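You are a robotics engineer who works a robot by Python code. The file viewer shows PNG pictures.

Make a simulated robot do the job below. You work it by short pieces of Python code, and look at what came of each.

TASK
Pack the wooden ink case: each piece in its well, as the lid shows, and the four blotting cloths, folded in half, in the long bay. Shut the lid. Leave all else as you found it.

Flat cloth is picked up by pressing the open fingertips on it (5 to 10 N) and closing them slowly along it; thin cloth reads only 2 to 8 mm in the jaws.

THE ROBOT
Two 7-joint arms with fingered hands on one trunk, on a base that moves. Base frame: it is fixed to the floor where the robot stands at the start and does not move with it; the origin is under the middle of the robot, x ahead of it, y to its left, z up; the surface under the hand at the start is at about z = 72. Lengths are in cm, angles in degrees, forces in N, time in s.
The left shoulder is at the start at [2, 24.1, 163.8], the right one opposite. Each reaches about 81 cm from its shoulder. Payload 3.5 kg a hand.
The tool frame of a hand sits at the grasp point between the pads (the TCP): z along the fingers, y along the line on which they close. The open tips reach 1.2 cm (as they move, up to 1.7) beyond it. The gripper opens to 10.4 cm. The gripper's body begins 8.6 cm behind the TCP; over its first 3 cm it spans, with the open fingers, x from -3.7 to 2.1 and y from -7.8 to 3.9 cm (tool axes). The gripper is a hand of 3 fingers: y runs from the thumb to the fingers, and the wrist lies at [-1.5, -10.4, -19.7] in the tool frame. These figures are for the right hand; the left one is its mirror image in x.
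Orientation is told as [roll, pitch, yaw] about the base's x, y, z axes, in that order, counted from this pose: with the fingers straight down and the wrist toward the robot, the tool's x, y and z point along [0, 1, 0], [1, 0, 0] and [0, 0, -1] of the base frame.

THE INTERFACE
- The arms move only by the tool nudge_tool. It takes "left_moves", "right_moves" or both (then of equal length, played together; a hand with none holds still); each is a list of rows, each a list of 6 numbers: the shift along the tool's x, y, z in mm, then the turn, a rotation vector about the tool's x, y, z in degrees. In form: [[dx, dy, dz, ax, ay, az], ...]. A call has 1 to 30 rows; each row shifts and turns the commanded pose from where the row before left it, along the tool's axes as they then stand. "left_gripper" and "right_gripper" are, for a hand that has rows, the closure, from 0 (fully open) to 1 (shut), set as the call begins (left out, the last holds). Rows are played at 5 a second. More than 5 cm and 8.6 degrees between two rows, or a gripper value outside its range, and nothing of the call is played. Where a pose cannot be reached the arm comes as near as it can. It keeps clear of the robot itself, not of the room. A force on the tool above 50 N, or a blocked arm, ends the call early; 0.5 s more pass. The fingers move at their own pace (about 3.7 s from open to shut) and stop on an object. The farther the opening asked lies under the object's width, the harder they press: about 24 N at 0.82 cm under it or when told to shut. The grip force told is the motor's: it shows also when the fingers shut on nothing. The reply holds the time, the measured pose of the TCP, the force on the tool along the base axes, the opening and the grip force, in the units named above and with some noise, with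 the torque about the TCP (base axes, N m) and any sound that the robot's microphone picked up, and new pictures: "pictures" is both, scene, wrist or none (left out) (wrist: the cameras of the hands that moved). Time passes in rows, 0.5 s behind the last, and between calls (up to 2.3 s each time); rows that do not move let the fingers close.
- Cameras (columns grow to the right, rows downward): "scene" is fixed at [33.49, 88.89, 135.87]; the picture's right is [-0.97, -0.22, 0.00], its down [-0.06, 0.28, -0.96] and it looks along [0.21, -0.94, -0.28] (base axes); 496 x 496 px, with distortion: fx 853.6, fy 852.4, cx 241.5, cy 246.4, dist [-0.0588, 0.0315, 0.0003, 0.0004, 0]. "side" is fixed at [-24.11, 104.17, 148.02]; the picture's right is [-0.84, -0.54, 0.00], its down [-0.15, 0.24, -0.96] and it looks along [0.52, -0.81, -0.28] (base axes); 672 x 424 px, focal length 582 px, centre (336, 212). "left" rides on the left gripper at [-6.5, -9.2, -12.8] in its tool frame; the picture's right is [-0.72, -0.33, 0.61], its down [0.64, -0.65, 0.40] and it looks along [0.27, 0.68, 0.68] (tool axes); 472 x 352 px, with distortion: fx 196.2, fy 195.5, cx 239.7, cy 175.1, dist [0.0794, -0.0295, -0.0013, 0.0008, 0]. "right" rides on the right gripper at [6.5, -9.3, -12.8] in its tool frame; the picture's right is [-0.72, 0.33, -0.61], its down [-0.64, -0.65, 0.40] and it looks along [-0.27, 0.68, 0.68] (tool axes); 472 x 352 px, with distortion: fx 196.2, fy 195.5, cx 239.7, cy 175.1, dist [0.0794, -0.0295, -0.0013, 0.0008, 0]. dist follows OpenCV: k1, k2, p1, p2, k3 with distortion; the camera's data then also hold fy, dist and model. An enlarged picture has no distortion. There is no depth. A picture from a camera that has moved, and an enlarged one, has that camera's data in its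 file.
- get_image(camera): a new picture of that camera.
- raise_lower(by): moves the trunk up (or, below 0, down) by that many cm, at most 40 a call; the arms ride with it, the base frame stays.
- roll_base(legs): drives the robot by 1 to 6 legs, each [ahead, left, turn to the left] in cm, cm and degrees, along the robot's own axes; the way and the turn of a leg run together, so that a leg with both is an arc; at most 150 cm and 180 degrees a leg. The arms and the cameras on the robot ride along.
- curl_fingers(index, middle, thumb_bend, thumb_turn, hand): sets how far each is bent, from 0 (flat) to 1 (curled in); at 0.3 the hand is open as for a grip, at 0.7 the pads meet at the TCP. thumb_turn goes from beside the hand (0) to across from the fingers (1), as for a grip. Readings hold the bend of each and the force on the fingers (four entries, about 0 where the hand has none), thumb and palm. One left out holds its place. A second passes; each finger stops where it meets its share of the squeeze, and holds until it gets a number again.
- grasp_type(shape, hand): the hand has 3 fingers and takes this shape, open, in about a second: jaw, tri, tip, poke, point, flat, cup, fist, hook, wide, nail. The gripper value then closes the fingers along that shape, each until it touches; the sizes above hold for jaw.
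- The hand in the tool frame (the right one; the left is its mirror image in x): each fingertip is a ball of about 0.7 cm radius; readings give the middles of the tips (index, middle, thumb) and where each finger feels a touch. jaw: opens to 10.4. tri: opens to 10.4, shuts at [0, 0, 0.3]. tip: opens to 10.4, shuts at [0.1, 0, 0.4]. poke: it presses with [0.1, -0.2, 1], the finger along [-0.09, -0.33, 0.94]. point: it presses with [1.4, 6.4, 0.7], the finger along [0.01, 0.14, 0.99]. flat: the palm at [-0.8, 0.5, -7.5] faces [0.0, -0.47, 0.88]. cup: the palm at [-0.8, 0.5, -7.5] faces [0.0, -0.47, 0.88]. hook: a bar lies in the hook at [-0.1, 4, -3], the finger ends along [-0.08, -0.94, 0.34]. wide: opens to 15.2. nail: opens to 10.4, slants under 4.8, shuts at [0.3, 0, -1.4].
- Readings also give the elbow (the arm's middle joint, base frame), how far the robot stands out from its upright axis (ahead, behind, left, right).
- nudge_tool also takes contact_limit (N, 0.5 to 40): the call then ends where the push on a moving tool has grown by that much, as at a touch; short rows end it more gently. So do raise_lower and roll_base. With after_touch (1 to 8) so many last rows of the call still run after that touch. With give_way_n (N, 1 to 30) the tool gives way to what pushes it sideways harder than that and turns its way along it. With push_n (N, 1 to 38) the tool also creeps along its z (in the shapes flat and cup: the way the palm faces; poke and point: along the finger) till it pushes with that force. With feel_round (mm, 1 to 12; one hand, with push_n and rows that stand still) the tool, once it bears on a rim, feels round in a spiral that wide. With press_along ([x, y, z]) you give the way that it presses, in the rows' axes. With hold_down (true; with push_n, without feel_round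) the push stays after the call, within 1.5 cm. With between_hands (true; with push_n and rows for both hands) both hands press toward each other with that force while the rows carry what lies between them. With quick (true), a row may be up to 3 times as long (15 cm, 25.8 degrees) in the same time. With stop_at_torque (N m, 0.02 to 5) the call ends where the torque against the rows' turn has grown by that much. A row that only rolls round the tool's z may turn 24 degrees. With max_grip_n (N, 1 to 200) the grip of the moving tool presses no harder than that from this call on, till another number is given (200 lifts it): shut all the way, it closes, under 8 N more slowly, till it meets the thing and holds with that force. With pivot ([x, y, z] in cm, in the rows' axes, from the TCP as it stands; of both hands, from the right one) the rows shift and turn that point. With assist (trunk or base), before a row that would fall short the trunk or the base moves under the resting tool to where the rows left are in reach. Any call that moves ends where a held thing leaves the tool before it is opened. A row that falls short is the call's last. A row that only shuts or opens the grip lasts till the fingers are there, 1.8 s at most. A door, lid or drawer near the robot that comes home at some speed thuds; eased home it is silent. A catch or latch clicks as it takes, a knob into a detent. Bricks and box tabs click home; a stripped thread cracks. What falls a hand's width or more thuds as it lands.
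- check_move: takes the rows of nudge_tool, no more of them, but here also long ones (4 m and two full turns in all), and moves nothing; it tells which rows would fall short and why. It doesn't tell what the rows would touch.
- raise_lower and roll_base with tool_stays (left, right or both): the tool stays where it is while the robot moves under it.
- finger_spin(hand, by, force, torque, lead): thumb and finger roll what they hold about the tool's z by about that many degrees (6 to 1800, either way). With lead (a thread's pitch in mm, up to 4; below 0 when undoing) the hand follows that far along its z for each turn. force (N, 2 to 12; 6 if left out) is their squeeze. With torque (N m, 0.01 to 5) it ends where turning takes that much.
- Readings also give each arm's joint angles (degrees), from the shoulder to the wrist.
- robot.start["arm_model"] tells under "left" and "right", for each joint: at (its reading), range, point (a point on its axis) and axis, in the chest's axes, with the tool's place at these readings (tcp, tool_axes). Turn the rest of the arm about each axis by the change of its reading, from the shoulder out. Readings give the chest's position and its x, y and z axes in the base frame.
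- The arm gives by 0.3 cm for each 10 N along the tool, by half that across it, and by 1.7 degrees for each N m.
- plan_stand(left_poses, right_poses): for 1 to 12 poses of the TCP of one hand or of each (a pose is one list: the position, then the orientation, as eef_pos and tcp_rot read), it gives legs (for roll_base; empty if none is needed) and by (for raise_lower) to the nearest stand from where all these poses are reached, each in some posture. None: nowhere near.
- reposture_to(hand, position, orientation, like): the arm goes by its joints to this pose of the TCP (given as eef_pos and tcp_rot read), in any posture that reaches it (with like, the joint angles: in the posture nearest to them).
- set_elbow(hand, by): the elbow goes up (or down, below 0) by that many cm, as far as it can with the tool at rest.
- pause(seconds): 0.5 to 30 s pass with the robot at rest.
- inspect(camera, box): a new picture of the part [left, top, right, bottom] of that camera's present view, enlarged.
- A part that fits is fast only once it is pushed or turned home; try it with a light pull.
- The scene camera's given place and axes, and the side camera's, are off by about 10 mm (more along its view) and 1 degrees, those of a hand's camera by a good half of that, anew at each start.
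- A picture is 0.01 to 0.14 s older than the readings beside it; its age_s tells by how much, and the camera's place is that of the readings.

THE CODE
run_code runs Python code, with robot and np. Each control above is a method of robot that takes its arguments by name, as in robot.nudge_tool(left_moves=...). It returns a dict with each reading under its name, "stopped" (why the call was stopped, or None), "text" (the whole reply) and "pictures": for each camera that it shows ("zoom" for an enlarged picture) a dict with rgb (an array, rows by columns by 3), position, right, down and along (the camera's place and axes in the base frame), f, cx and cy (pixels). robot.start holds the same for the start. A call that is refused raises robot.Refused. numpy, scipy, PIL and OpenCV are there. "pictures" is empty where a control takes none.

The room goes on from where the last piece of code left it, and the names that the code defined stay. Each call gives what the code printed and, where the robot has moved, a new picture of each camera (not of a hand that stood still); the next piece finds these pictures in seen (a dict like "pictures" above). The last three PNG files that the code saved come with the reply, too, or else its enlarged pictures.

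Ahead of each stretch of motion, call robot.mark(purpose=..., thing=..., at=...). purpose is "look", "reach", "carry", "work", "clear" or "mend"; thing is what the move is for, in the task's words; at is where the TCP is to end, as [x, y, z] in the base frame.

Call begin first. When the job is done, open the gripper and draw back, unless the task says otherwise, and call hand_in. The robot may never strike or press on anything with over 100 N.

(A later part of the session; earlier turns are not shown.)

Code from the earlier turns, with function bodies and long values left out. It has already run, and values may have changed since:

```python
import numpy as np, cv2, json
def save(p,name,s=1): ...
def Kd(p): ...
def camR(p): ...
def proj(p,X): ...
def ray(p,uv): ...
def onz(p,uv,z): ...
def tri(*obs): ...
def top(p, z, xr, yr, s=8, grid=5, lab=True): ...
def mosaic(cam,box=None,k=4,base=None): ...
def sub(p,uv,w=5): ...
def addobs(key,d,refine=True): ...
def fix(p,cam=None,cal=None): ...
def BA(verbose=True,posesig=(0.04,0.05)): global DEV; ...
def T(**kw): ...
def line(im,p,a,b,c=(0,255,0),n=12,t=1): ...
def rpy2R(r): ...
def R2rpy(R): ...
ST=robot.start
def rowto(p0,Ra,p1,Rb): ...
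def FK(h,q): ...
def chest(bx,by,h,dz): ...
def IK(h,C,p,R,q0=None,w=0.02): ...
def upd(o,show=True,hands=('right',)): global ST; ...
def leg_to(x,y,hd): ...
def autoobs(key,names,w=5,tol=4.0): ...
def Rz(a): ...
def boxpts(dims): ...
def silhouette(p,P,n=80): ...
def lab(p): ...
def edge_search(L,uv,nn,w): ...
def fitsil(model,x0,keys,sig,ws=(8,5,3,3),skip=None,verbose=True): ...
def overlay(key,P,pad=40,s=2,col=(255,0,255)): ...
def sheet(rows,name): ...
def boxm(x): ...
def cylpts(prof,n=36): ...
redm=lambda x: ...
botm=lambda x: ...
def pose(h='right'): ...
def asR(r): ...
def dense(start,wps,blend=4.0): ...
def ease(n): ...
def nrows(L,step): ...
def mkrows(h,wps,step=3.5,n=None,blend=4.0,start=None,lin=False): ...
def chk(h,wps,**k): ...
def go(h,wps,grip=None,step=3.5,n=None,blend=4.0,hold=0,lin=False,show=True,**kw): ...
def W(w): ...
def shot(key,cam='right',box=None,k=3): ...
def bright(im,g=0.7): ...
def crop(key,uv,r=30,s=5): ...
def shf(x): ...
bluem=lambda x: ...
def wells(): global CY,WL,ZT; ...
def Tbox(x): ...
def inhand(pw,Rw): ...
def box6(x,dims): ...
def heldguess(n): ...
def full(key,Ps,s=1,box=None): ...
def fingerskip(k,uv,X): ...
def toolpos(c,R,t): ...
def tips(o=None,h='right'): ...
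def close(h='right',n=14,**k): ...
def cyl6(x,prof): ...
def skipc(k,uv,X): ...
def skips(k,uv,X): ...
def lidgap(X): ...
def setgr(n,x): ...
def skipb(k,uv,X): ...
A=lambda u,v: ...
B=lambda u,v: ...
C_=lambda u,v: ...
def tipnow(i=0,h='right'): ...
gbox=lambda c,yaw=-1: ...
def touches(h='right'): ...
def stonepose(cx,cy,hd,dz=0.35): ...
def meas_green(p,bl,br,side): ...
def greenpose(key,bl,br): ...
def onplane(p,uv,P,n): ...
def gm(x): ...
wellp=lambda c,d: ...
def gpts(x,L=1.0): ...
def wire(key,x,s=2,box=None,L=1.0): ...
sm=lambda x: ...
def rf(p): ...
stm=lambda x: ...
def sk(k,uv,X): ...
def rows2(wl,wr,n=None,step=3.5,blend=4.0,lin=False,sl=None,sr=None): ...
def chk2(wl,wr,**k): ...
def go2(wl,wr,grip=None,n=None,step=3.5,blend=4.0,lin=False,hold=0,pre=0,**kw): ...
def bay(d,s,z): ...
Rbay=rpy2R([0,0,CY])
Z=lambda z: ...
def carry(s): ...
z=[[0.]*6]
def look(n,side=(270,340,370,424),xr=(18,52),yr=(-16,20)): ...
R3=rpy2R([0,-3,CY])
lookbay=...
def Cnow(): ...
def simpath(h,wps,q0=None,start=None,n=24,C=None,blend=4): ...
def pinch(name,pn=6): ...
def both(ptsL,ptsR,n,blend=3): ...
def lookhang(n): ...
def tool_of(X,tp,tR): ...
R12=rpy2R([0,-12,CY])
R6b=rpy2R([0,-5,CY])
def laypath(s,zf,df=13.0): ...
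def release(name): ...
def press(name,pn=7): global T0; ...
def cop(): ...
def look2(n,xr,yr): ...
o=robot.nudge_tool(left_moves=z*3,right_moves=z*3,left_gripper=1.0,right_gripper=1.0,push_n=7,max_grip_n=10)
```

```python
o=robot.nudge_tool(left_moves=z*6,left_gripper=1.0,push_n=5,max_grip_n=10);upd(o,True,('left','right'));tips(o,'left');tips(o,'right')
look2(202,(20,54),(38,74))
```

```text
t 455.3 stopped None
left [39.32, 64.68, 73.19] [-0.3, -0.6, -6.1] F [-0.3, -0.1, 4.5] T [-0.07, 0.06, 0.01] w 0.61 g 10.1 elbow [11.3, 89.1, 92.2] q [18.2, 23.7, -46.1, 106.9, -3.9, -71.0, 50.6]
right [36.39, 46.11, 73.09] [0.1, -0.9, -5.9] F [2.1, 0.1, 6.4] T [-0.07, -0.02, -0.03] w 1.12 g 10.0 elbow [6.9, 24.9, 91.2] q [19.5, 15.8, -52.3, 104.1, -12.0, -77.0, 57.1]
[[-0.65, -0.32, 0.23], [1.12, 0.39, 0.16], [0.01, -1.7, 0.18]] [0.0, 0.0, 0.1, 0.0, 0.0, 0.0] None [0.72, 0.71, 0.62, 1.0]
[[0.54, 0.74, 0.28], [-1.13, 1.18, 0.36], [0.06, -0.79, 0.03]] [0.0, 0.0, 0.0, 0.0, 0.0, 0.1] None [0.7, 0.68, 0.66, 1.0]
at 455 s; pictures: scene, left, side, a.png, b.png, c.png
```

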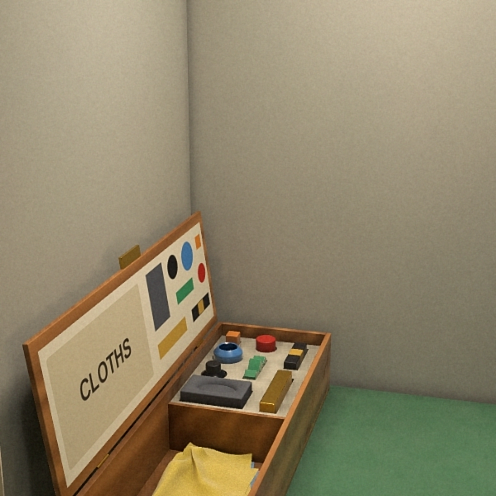

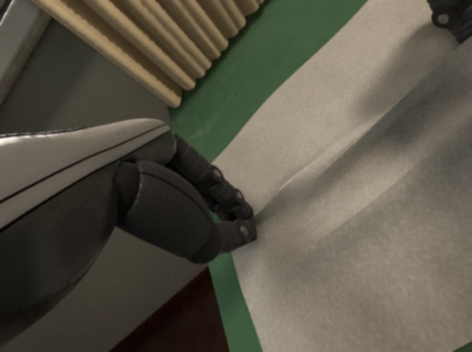

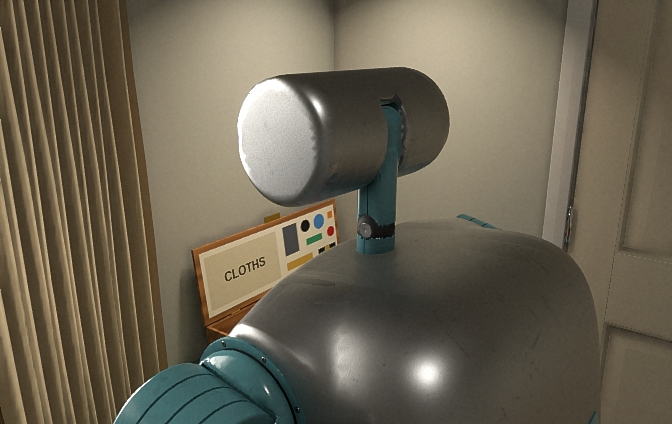

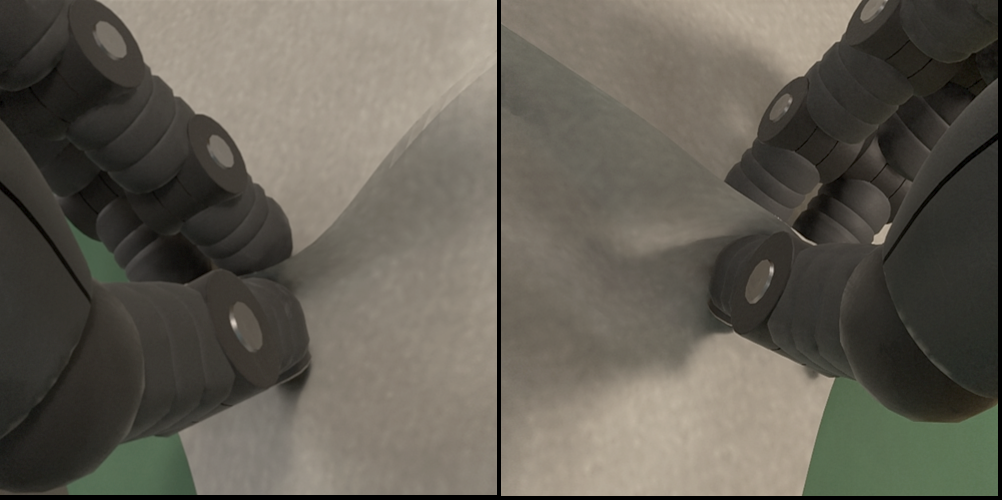

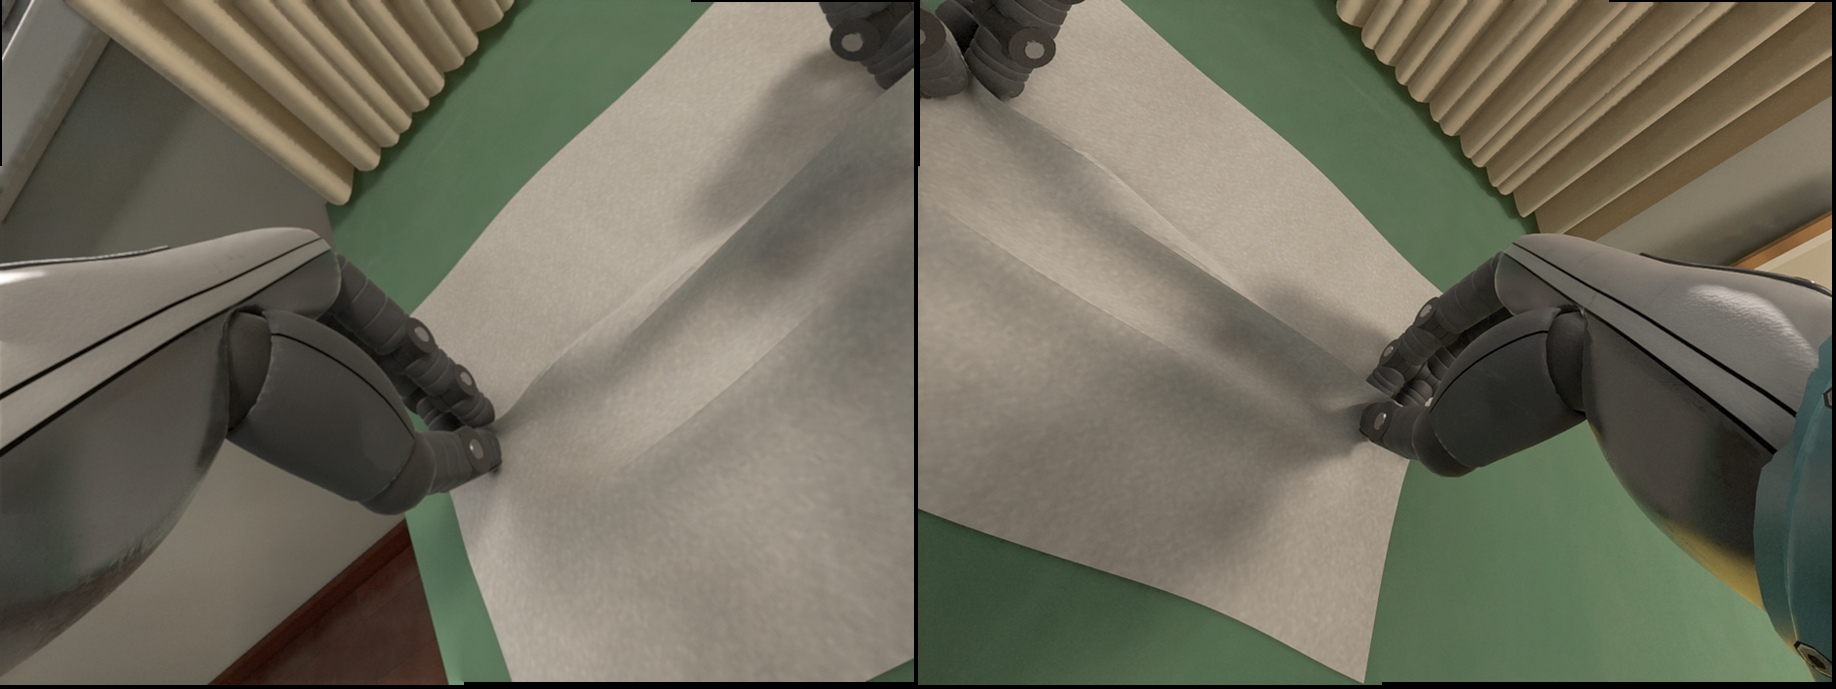

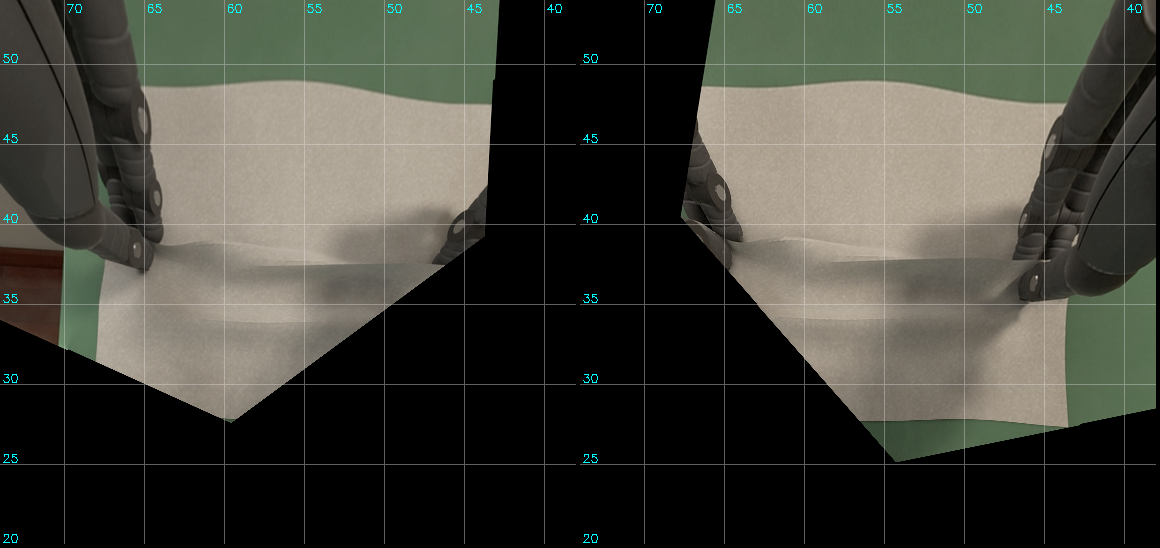

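```python
pl,Rl=pose('left');pr,Rr=pose('right')
robot.mark(purpose='carry',thing='white blotting cloth',at=[float(pr[0]),float(pr[1]),float(pr[2]+3.2)])
o=go2([(pl+Z(3.2),Rl)],[(pr+Z(3.2),Rr)],n=5);tips(o,'left');tips(o,'right')
look2(203,(20,54),(38,74))
```

```text
t 456.6 stopped None
left [39.33, 64.72, 76.24] [-0.1, -0.6, -6.1] F [0.3, -0.7, 0.4] T [0.01, 0.08, 0.05] w 0.48 g 9.9 elbow [11.9, 89.3, 92.5] q [19.3, 24.1, -44.9, 112.3, -2.1, -76.9, 48.9]
right [36.29, 46.11, 75.98] [0.0, -0.6, -5.9] F [0.1, 0.7, -0.7] T [-0.05, -0.06, 0.0] w 1.09 g 10.0 elbow [7.3, 24.9, 91.3] q [20.3, 15.7, -51.2, 109.3, -10.5, -82.6, 54.8]
[[-0.65, -0.32, 0.23], [1.1, 0.34, 0.18], [-0.01, -1.62, 0.28]] [0.1, 0.0, 0.0, 0.0, 0.0, 0.0] None [0.72, 0.72, 0.62, 1.0]
[[0.54, 0.74, 0.28], [-1.07, 1.0, 0.38], [0.09, -0.62, 0.1]] [0.0, 0.0, 0.1, 0.0, 0.1, 0.1] None [0.7, 0.68, 0.66, 1.0]
at 457 s; pictures: scene, right, left, side, a.png, b.png, c.png
```

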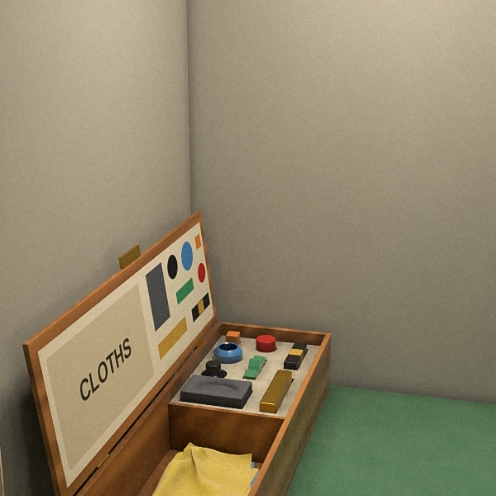

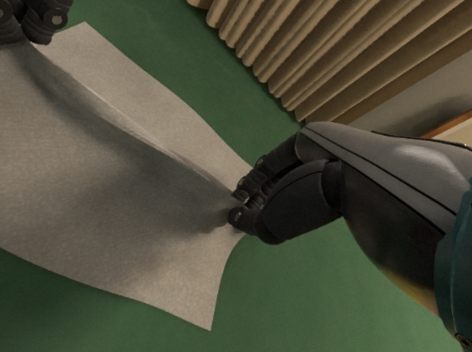

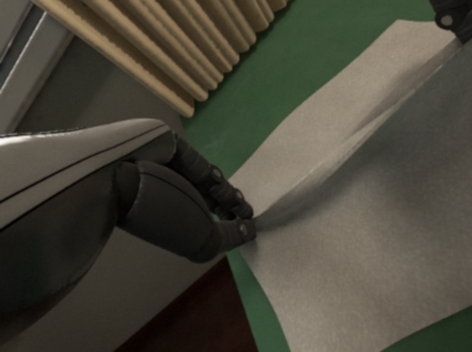

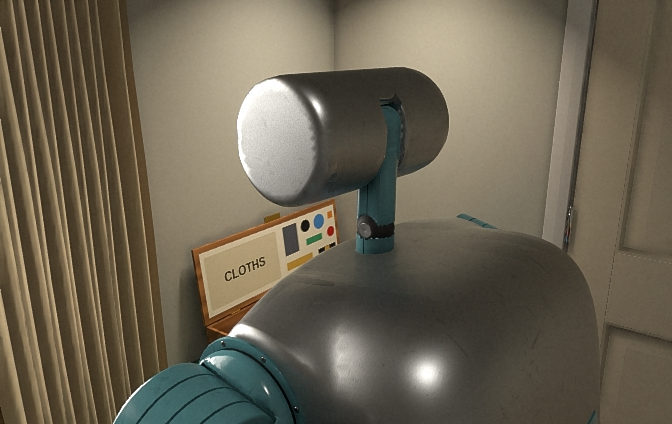

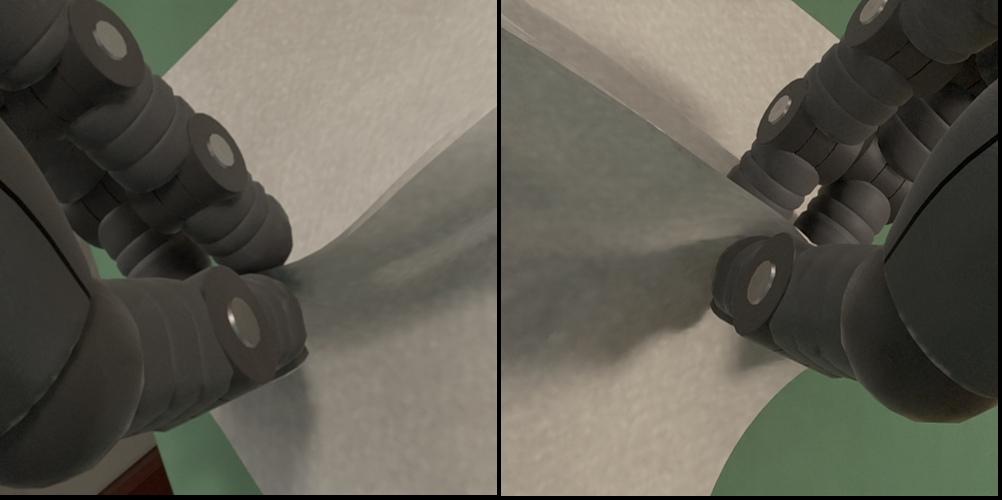

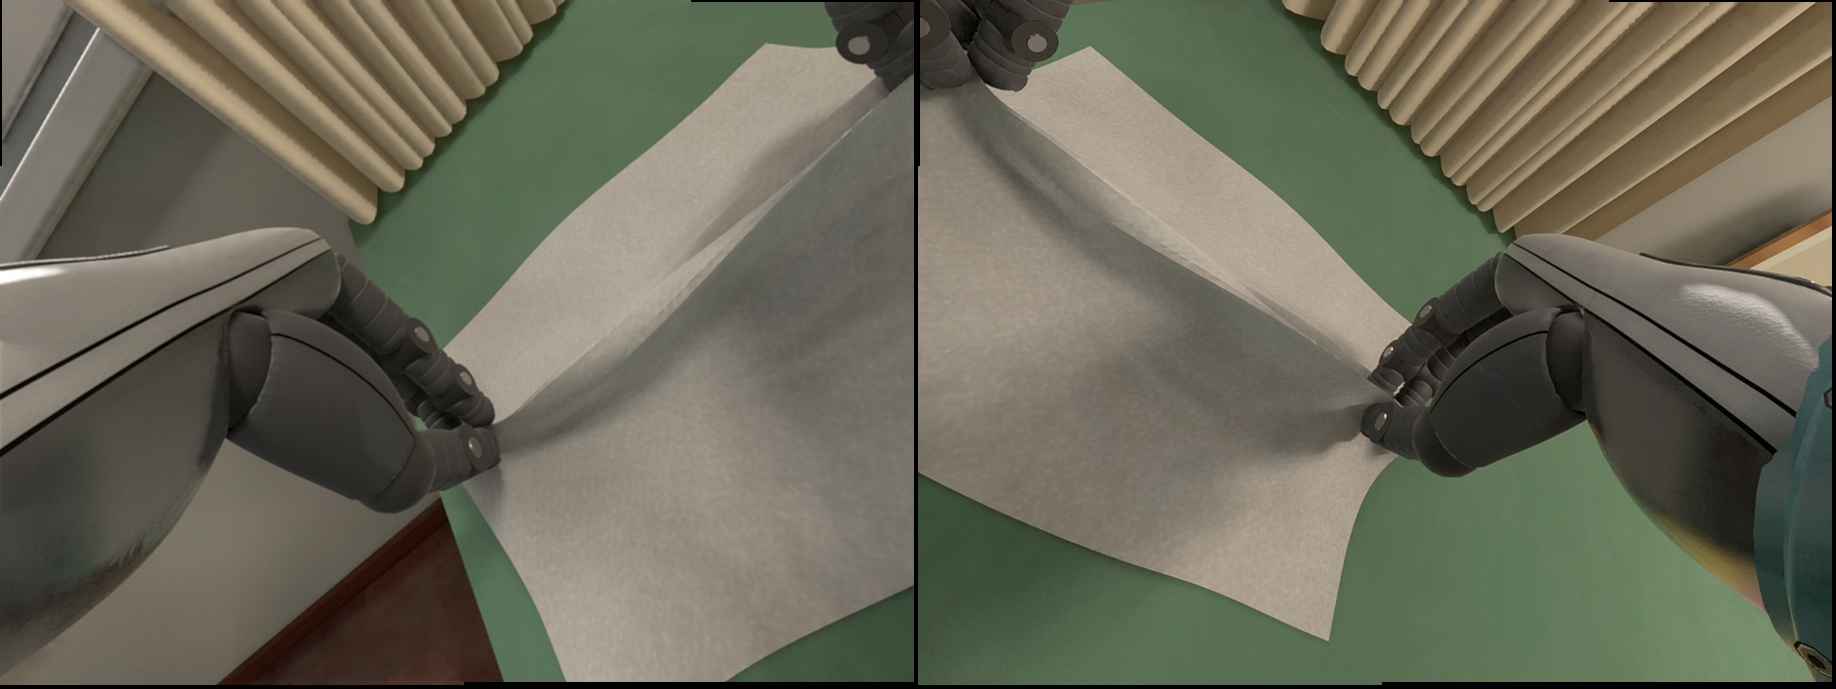

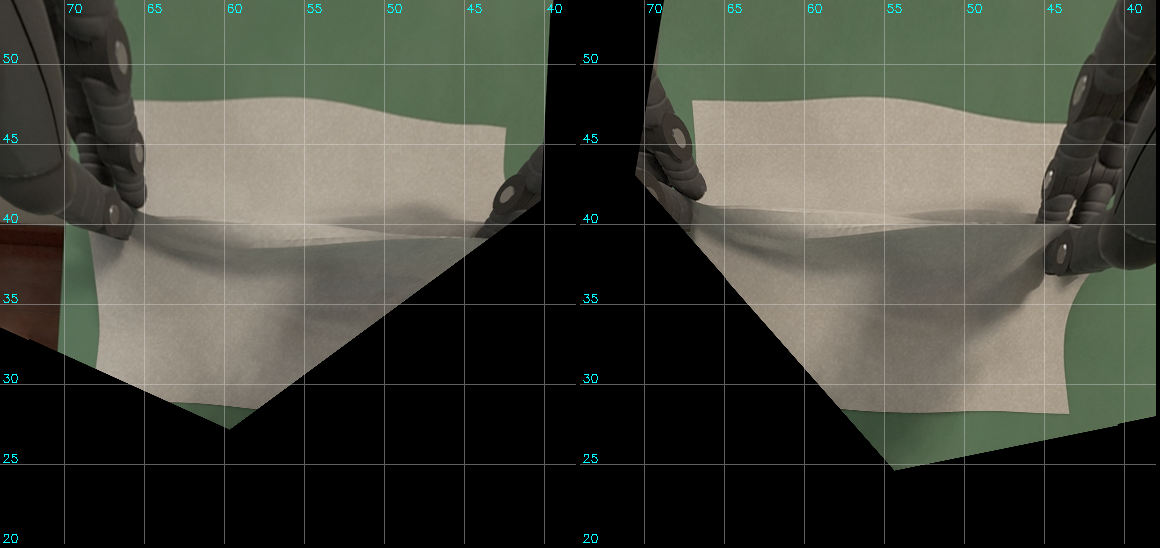

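```python
bx,by,bh=ST['robot x, y, heading'];disp=np.array([-0.16-bx,5.6-by,0]);hs=9.35
tl=bay(-9.5+0.9,hs,86)-disp;tr=bay(-9.5,-hs,86)-disp
print(tl,tr,disp)
pl,Rl=pose('left');pr,Rr=pose('right')
wl=[(pl+Z(5)+[0,0,0],Rl),(tl,Rbay)];wr=[(pr+Z(5),Rr),(tr,Rbay)]
chk2(wl,wr,n=12,blend=3)
```

```text
[36.71 62.51 86.  ] [34.65 43.9  86.  ] [  5.01 -50.86   0.  ]
12 every row is in reach
left fingertips at the last pose, as now bent (base frame): [[36.4, 61.9, 85.8], [37.1, 63.5, 85.8], [35.1, 62.6, 85.8]]
right fingertips at the last pose, as now bent (base frame): [[35.5, 44.4, 85.7], [35.6, 42.7, 85.7], [34.0, 43.9, 85.9]]
at 457 s; pictures: scene, side
```

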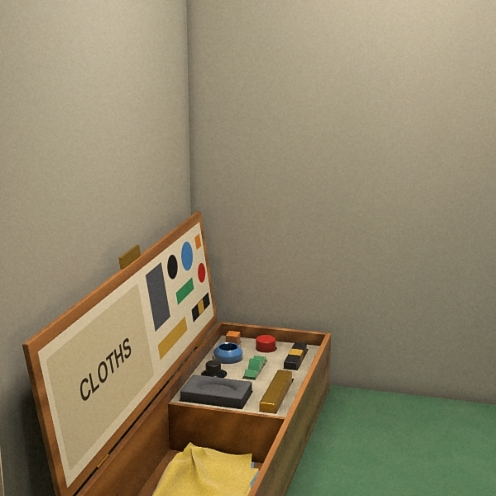

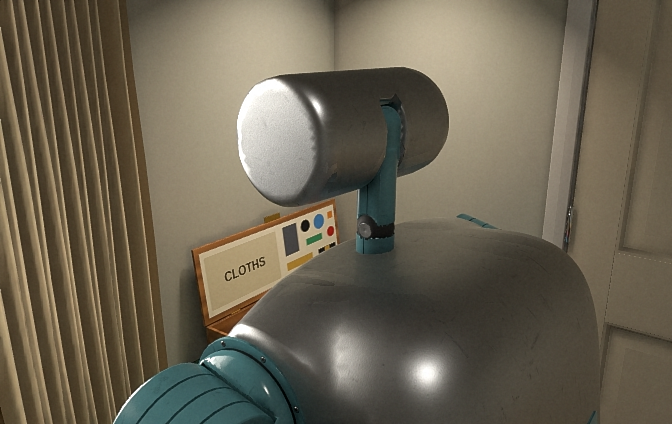

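```python
robot.mark(purpose='carry',thing='white blotting cloth',at=[float(v) for v in bay(12.6,-hs,77.5)])
o=go2(wl,wr,n=12,blend=3);tips(o,'left');tips(o,'right')
print(np.array(ST['right_elbow'])+disp if 'right_elbow' in ST else [k for k in ST if 'elbow' in k])
lookhang(204)
```

```text
t 459.5 stopped None
left [36.71, 62.48, 85.92] [0.1, -0.2, -3.6] F [-0.3, -0.3, -0.2] T [0.0, -0.03, 0.04] w 0.48 g 9.2 elbow [14.6, 86.5, 92.6] q [25.2, 18.9, -45.6, 127.4, -2.0, -101.1, 48.9]
right [34.65, 43.9, 85.99] [-0.1, 0.2, -3.5] F [-0.2, 0.9, -0.6] T [-0.13, -0.06, -0.06] w 0.92 g 9.9 elbow [9.4, 23.4, 92.4] q [24.7, 18.1, -45.9, 128.0, -1.9, -101.2, 47.3]
[[-0.65, -0.32, 0.23], [1.1, 0.34, 0.18], [-0.01, -1.62, 0.28]] [0.0, 0.0, 0.0, 0.0, 0.1, 0.1] None [0.72, 0.72, 0.62, 1.0]
[[0.63, 0.64, 0.33], [-1.06, 0.82, 0.37], [0.09, -0.62, 0.1]] [0.1, 0.0, 0.0, 0.1, 0.0, 0.0] None [0.7, 0.7, 0.67, 1.0]
[ 14.41 -27.46  92.4 ]
at 461 s; pictures: scene, right, left, side, a.png, b.png
```

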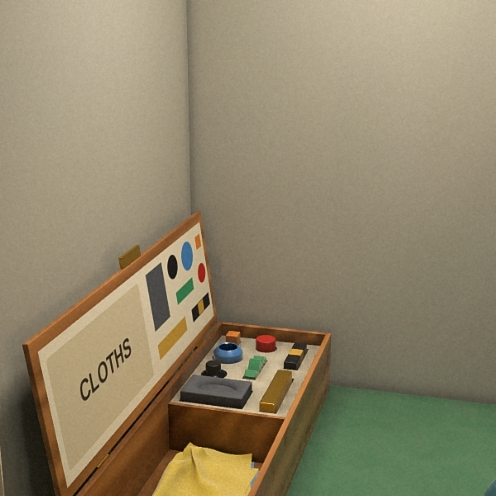

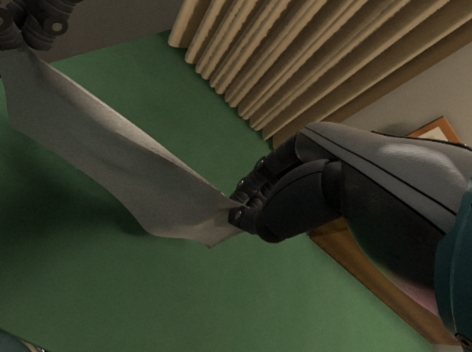

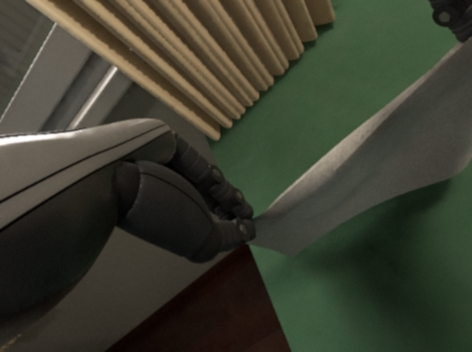

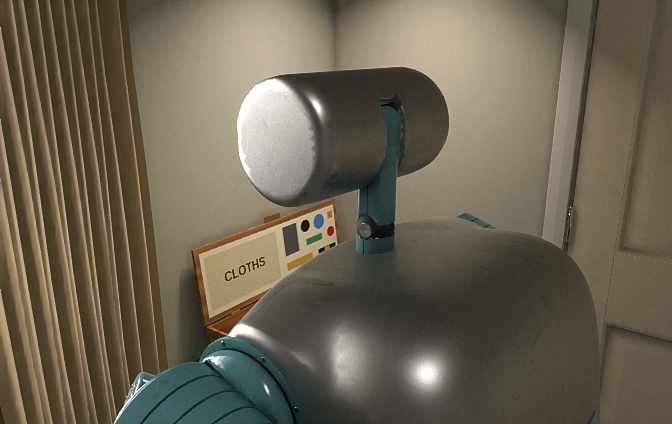

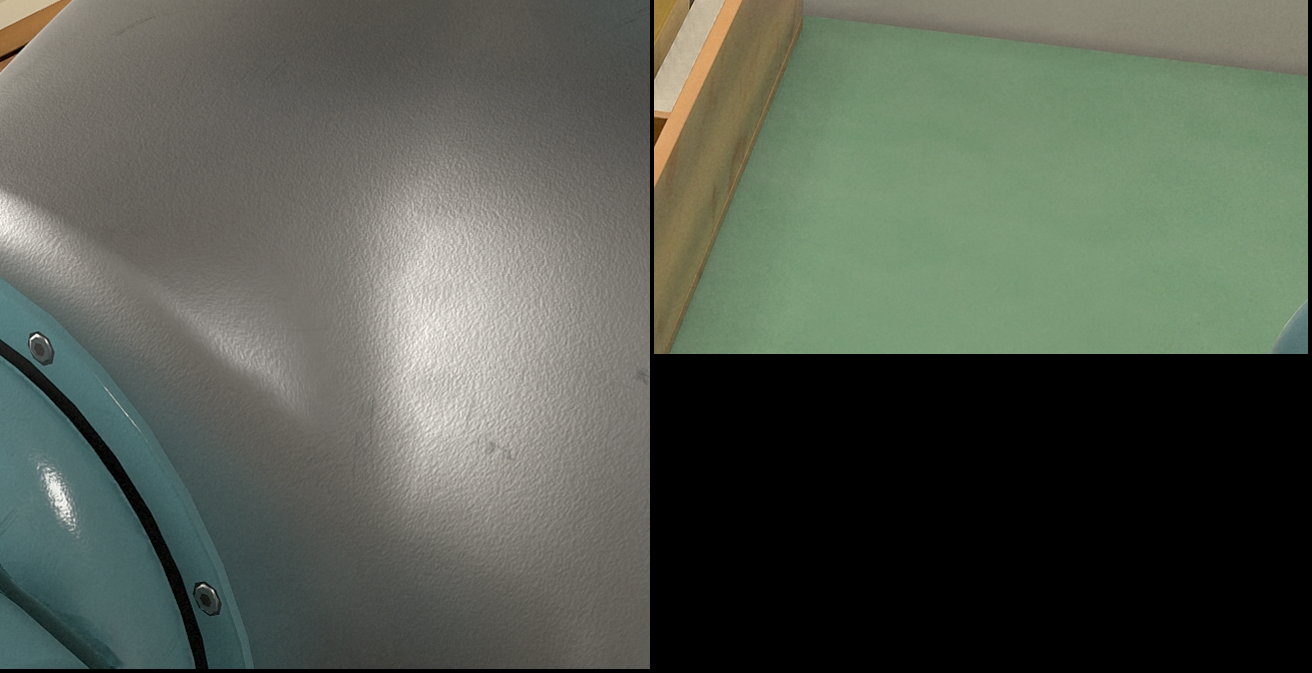

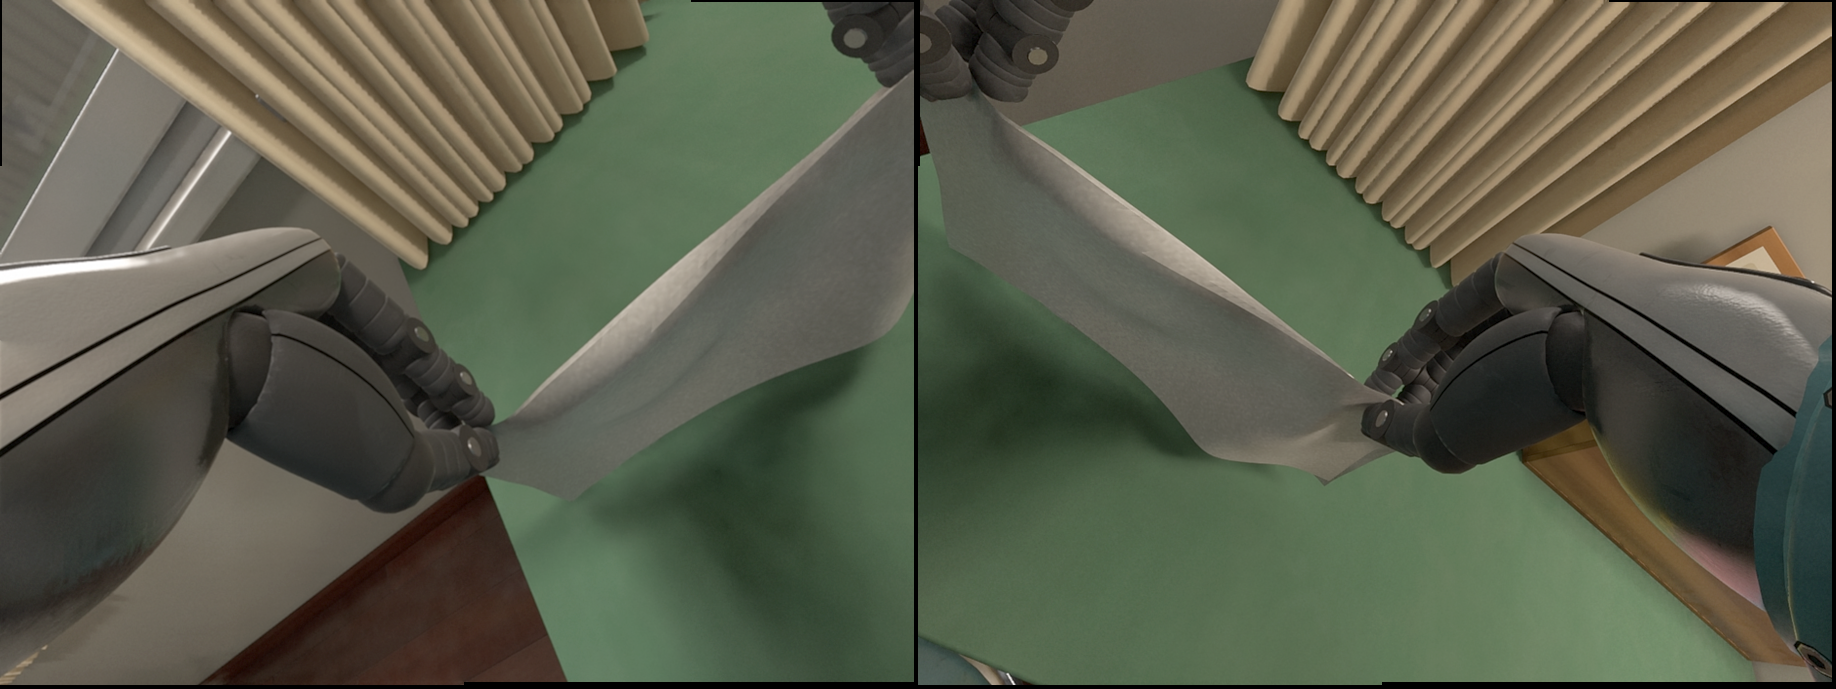

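```python
lg=leg_to(-0.16,6.0,-4.8);print(lg)
o=robot.roll_base(legs=[lg]);upd(o,True,('left','right'));print(ST['robot x, y, heading']);tips(o,'left');tips(o,'right')
lookhang(205)
```

```text
[9.117808708633614, -49.880655319878265, -0.20000000000000018]
t 463.6 stopped None
left [41.83, 11.9, 85.94] [0.1, -0.2, -3.7] F [-0.3, -0.5, 0.3] T [-0.03, -0.01, 0.03] w 0.48 g 10.1 elbow [19.8, 35.9, 92.6] q [25.2, 18.8, -45.6, 127.4, -2.0, -101.1, 48.8]
right [39.72, -6.68, 85.99] [-0.1, 0.2, -3.6] F [-0.3, 1.1, -0.5] T [-0.09, -0.08, -0.04] w 0.51 g 9.6 elbow [14.4, -27.2, 92.4] q [24.7, 18.1, -45.9, 127.9, -1.8, -101.1, 47.3]
[-0.09, 5.44, -4.7]
[[-0.55, -0.2, 0.21], [1.1, 0.34, 0.18], [-0.01, -1.62, 0.28]] [0.0, 0.1, 0.0, 0.0, 0.0, 0.0] None [0.72, 0.72, 0.62, 1.0]
[[0.51, 0.84, 0.29], [-1.01, 0.71, 0.37], [0.04, -0.57, -0.03]] [0.0, 0.0, 0.1, 0.0, 0.0, 0.1] None [0.7, 0.7, 0.68, 1.0]
at 465 s; pictures: scene, right, left, side, a.png, b.png
```

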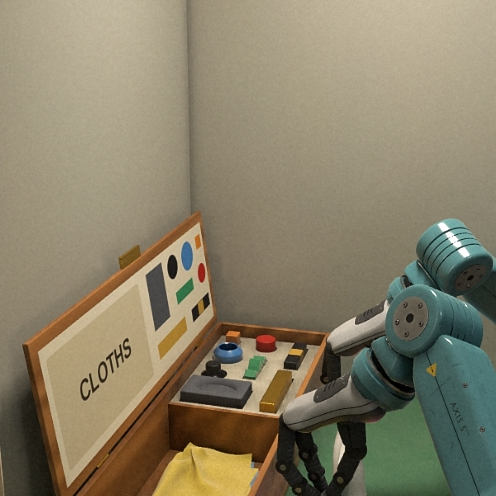

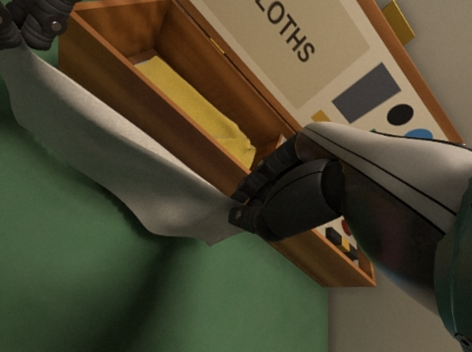

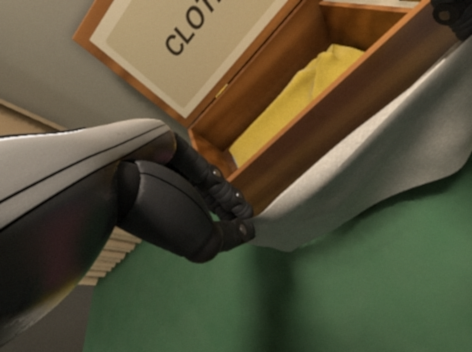

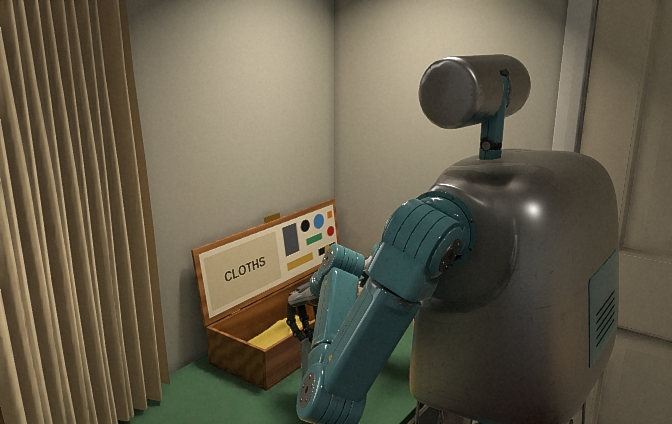

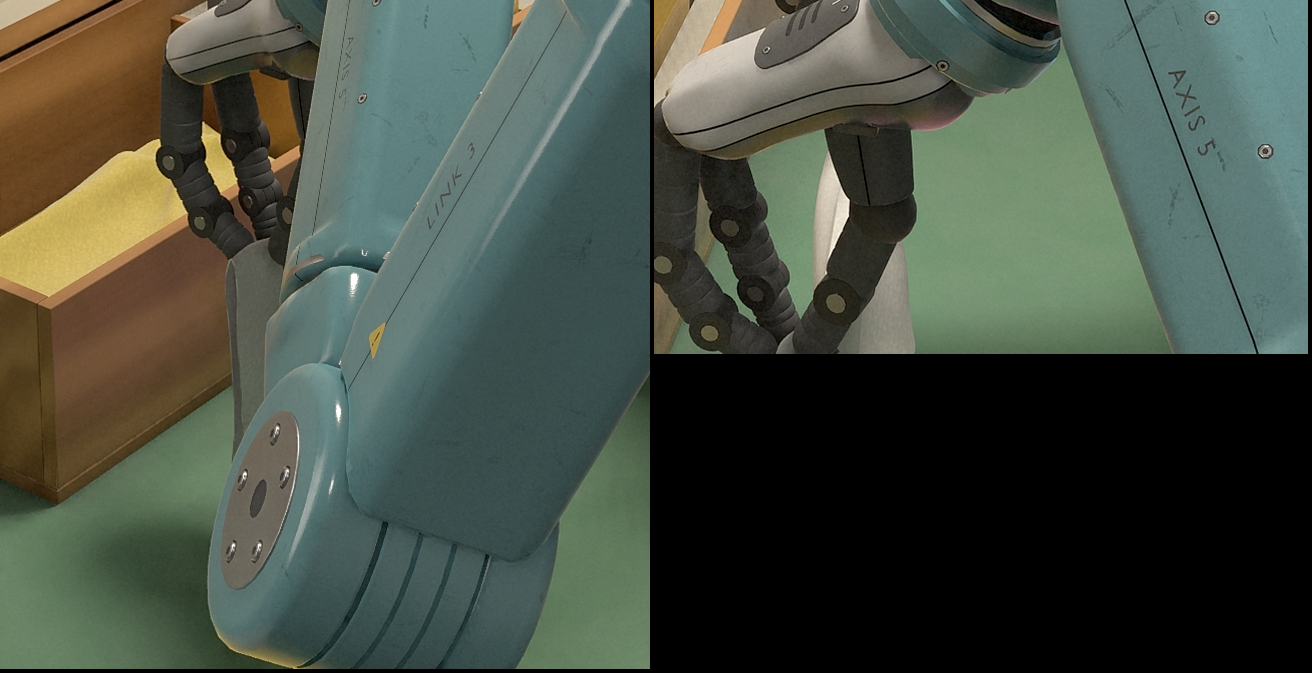

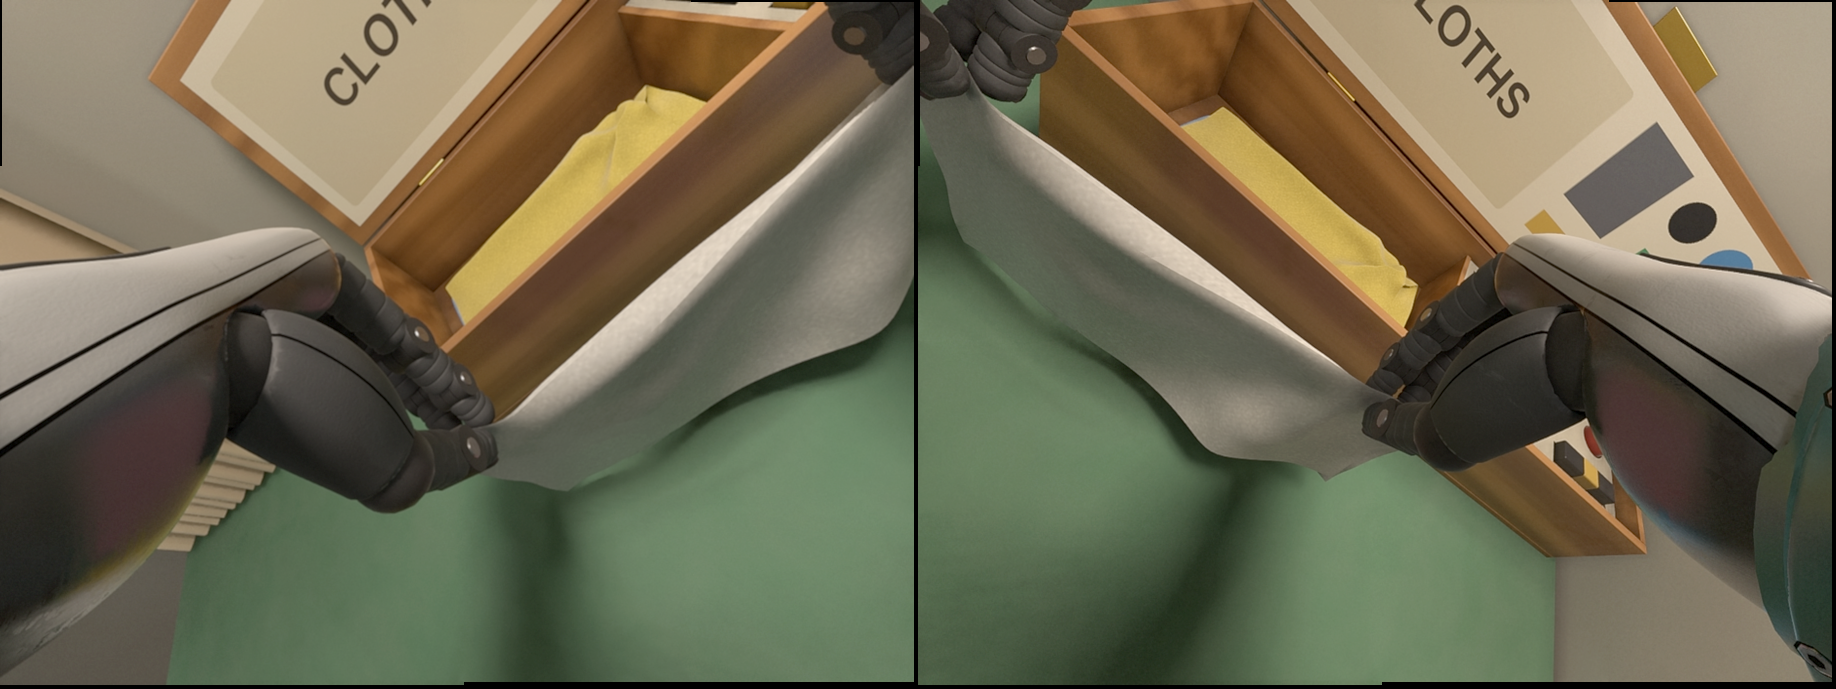

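```python
def laypath2(s,zf,df,off): return [(bay(-4+off,s,90.0),Rbay),(bay(3+off,s,89),R3),(bay(7.8+off,s,zf+3.6),R6b),(bay(10.0+off*0.7,s,zf+0.7),rpy2R([0,-9,CY])),(bay(df,s,zf),R12)]
wl=laypath2(hs+0.05,77.3,13.0,0.7);wr=laypath2(-hs-0.05,77.5,12.25,-0.1)
t=chk2(wl,wr,n=24,blend=3)
if 'every row' in t:
    o=go2(wl,wr,n=24,blend=3);tips(o,'left');tips(o,'right');lookbay(206)
```

```text
24 every row is in reach
left fingertips at the last pose, as now bent (base frame): [[63.1, 9.7, 77.1], [63.7, 11.4, 77.2], [61.8, 10.4, 76.8]]
right fingertips at the last pose, as now bent (base frame): [[62.2, -8.0, 77.4], [62.1, -9.6, 77.4], [60.8, -8.4, 77.3]]
t 470.4 stopped None
left [63.32, 10.29, 77.31] [0.3, -12.1, -3.7] F [-0.4, -0.6, 0.3] T [-0.05, -0.01, 0.01] w 0.48 g 10.3 elbow [27.0, 29.7, 95.9] q [41.0, 8.0, -42.3, 70.8, -6.6, -54.8, 47.1]
right [61.35, -8.44, 77.55] [0.3, -12.1, -3.6] F [0.2, 1.3, 0.7] T [-0.1, 0.1, -0.02] w 0.51 g 10.2 elbow [22.4, -22.6, 95.7] q [40.4, 7.8, -42.0, 72.1, -5.4, -54.3, 44.9]
[[-0.55, -0.2, 0.21], [1.1, 0.34, 0.18], [0.04, -1.52, 0.17]] [0.1, 0.0, 0.0, 0.0, 0.0, 0.1] None [0.72, 0.72, 0.62, 1.0]
[[0.51, 0.84, 0.29], [-1.01, 0.71, 0.37], [-0.14, -0.66, 0.13]] [0.0, 0.0, 0.1, 0.0, 0.0, 0.0] None [0.7, 0.7, 0.68, 1.0]
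at 470 s; pictures: scene, right, left, side, a.png, b.png
```

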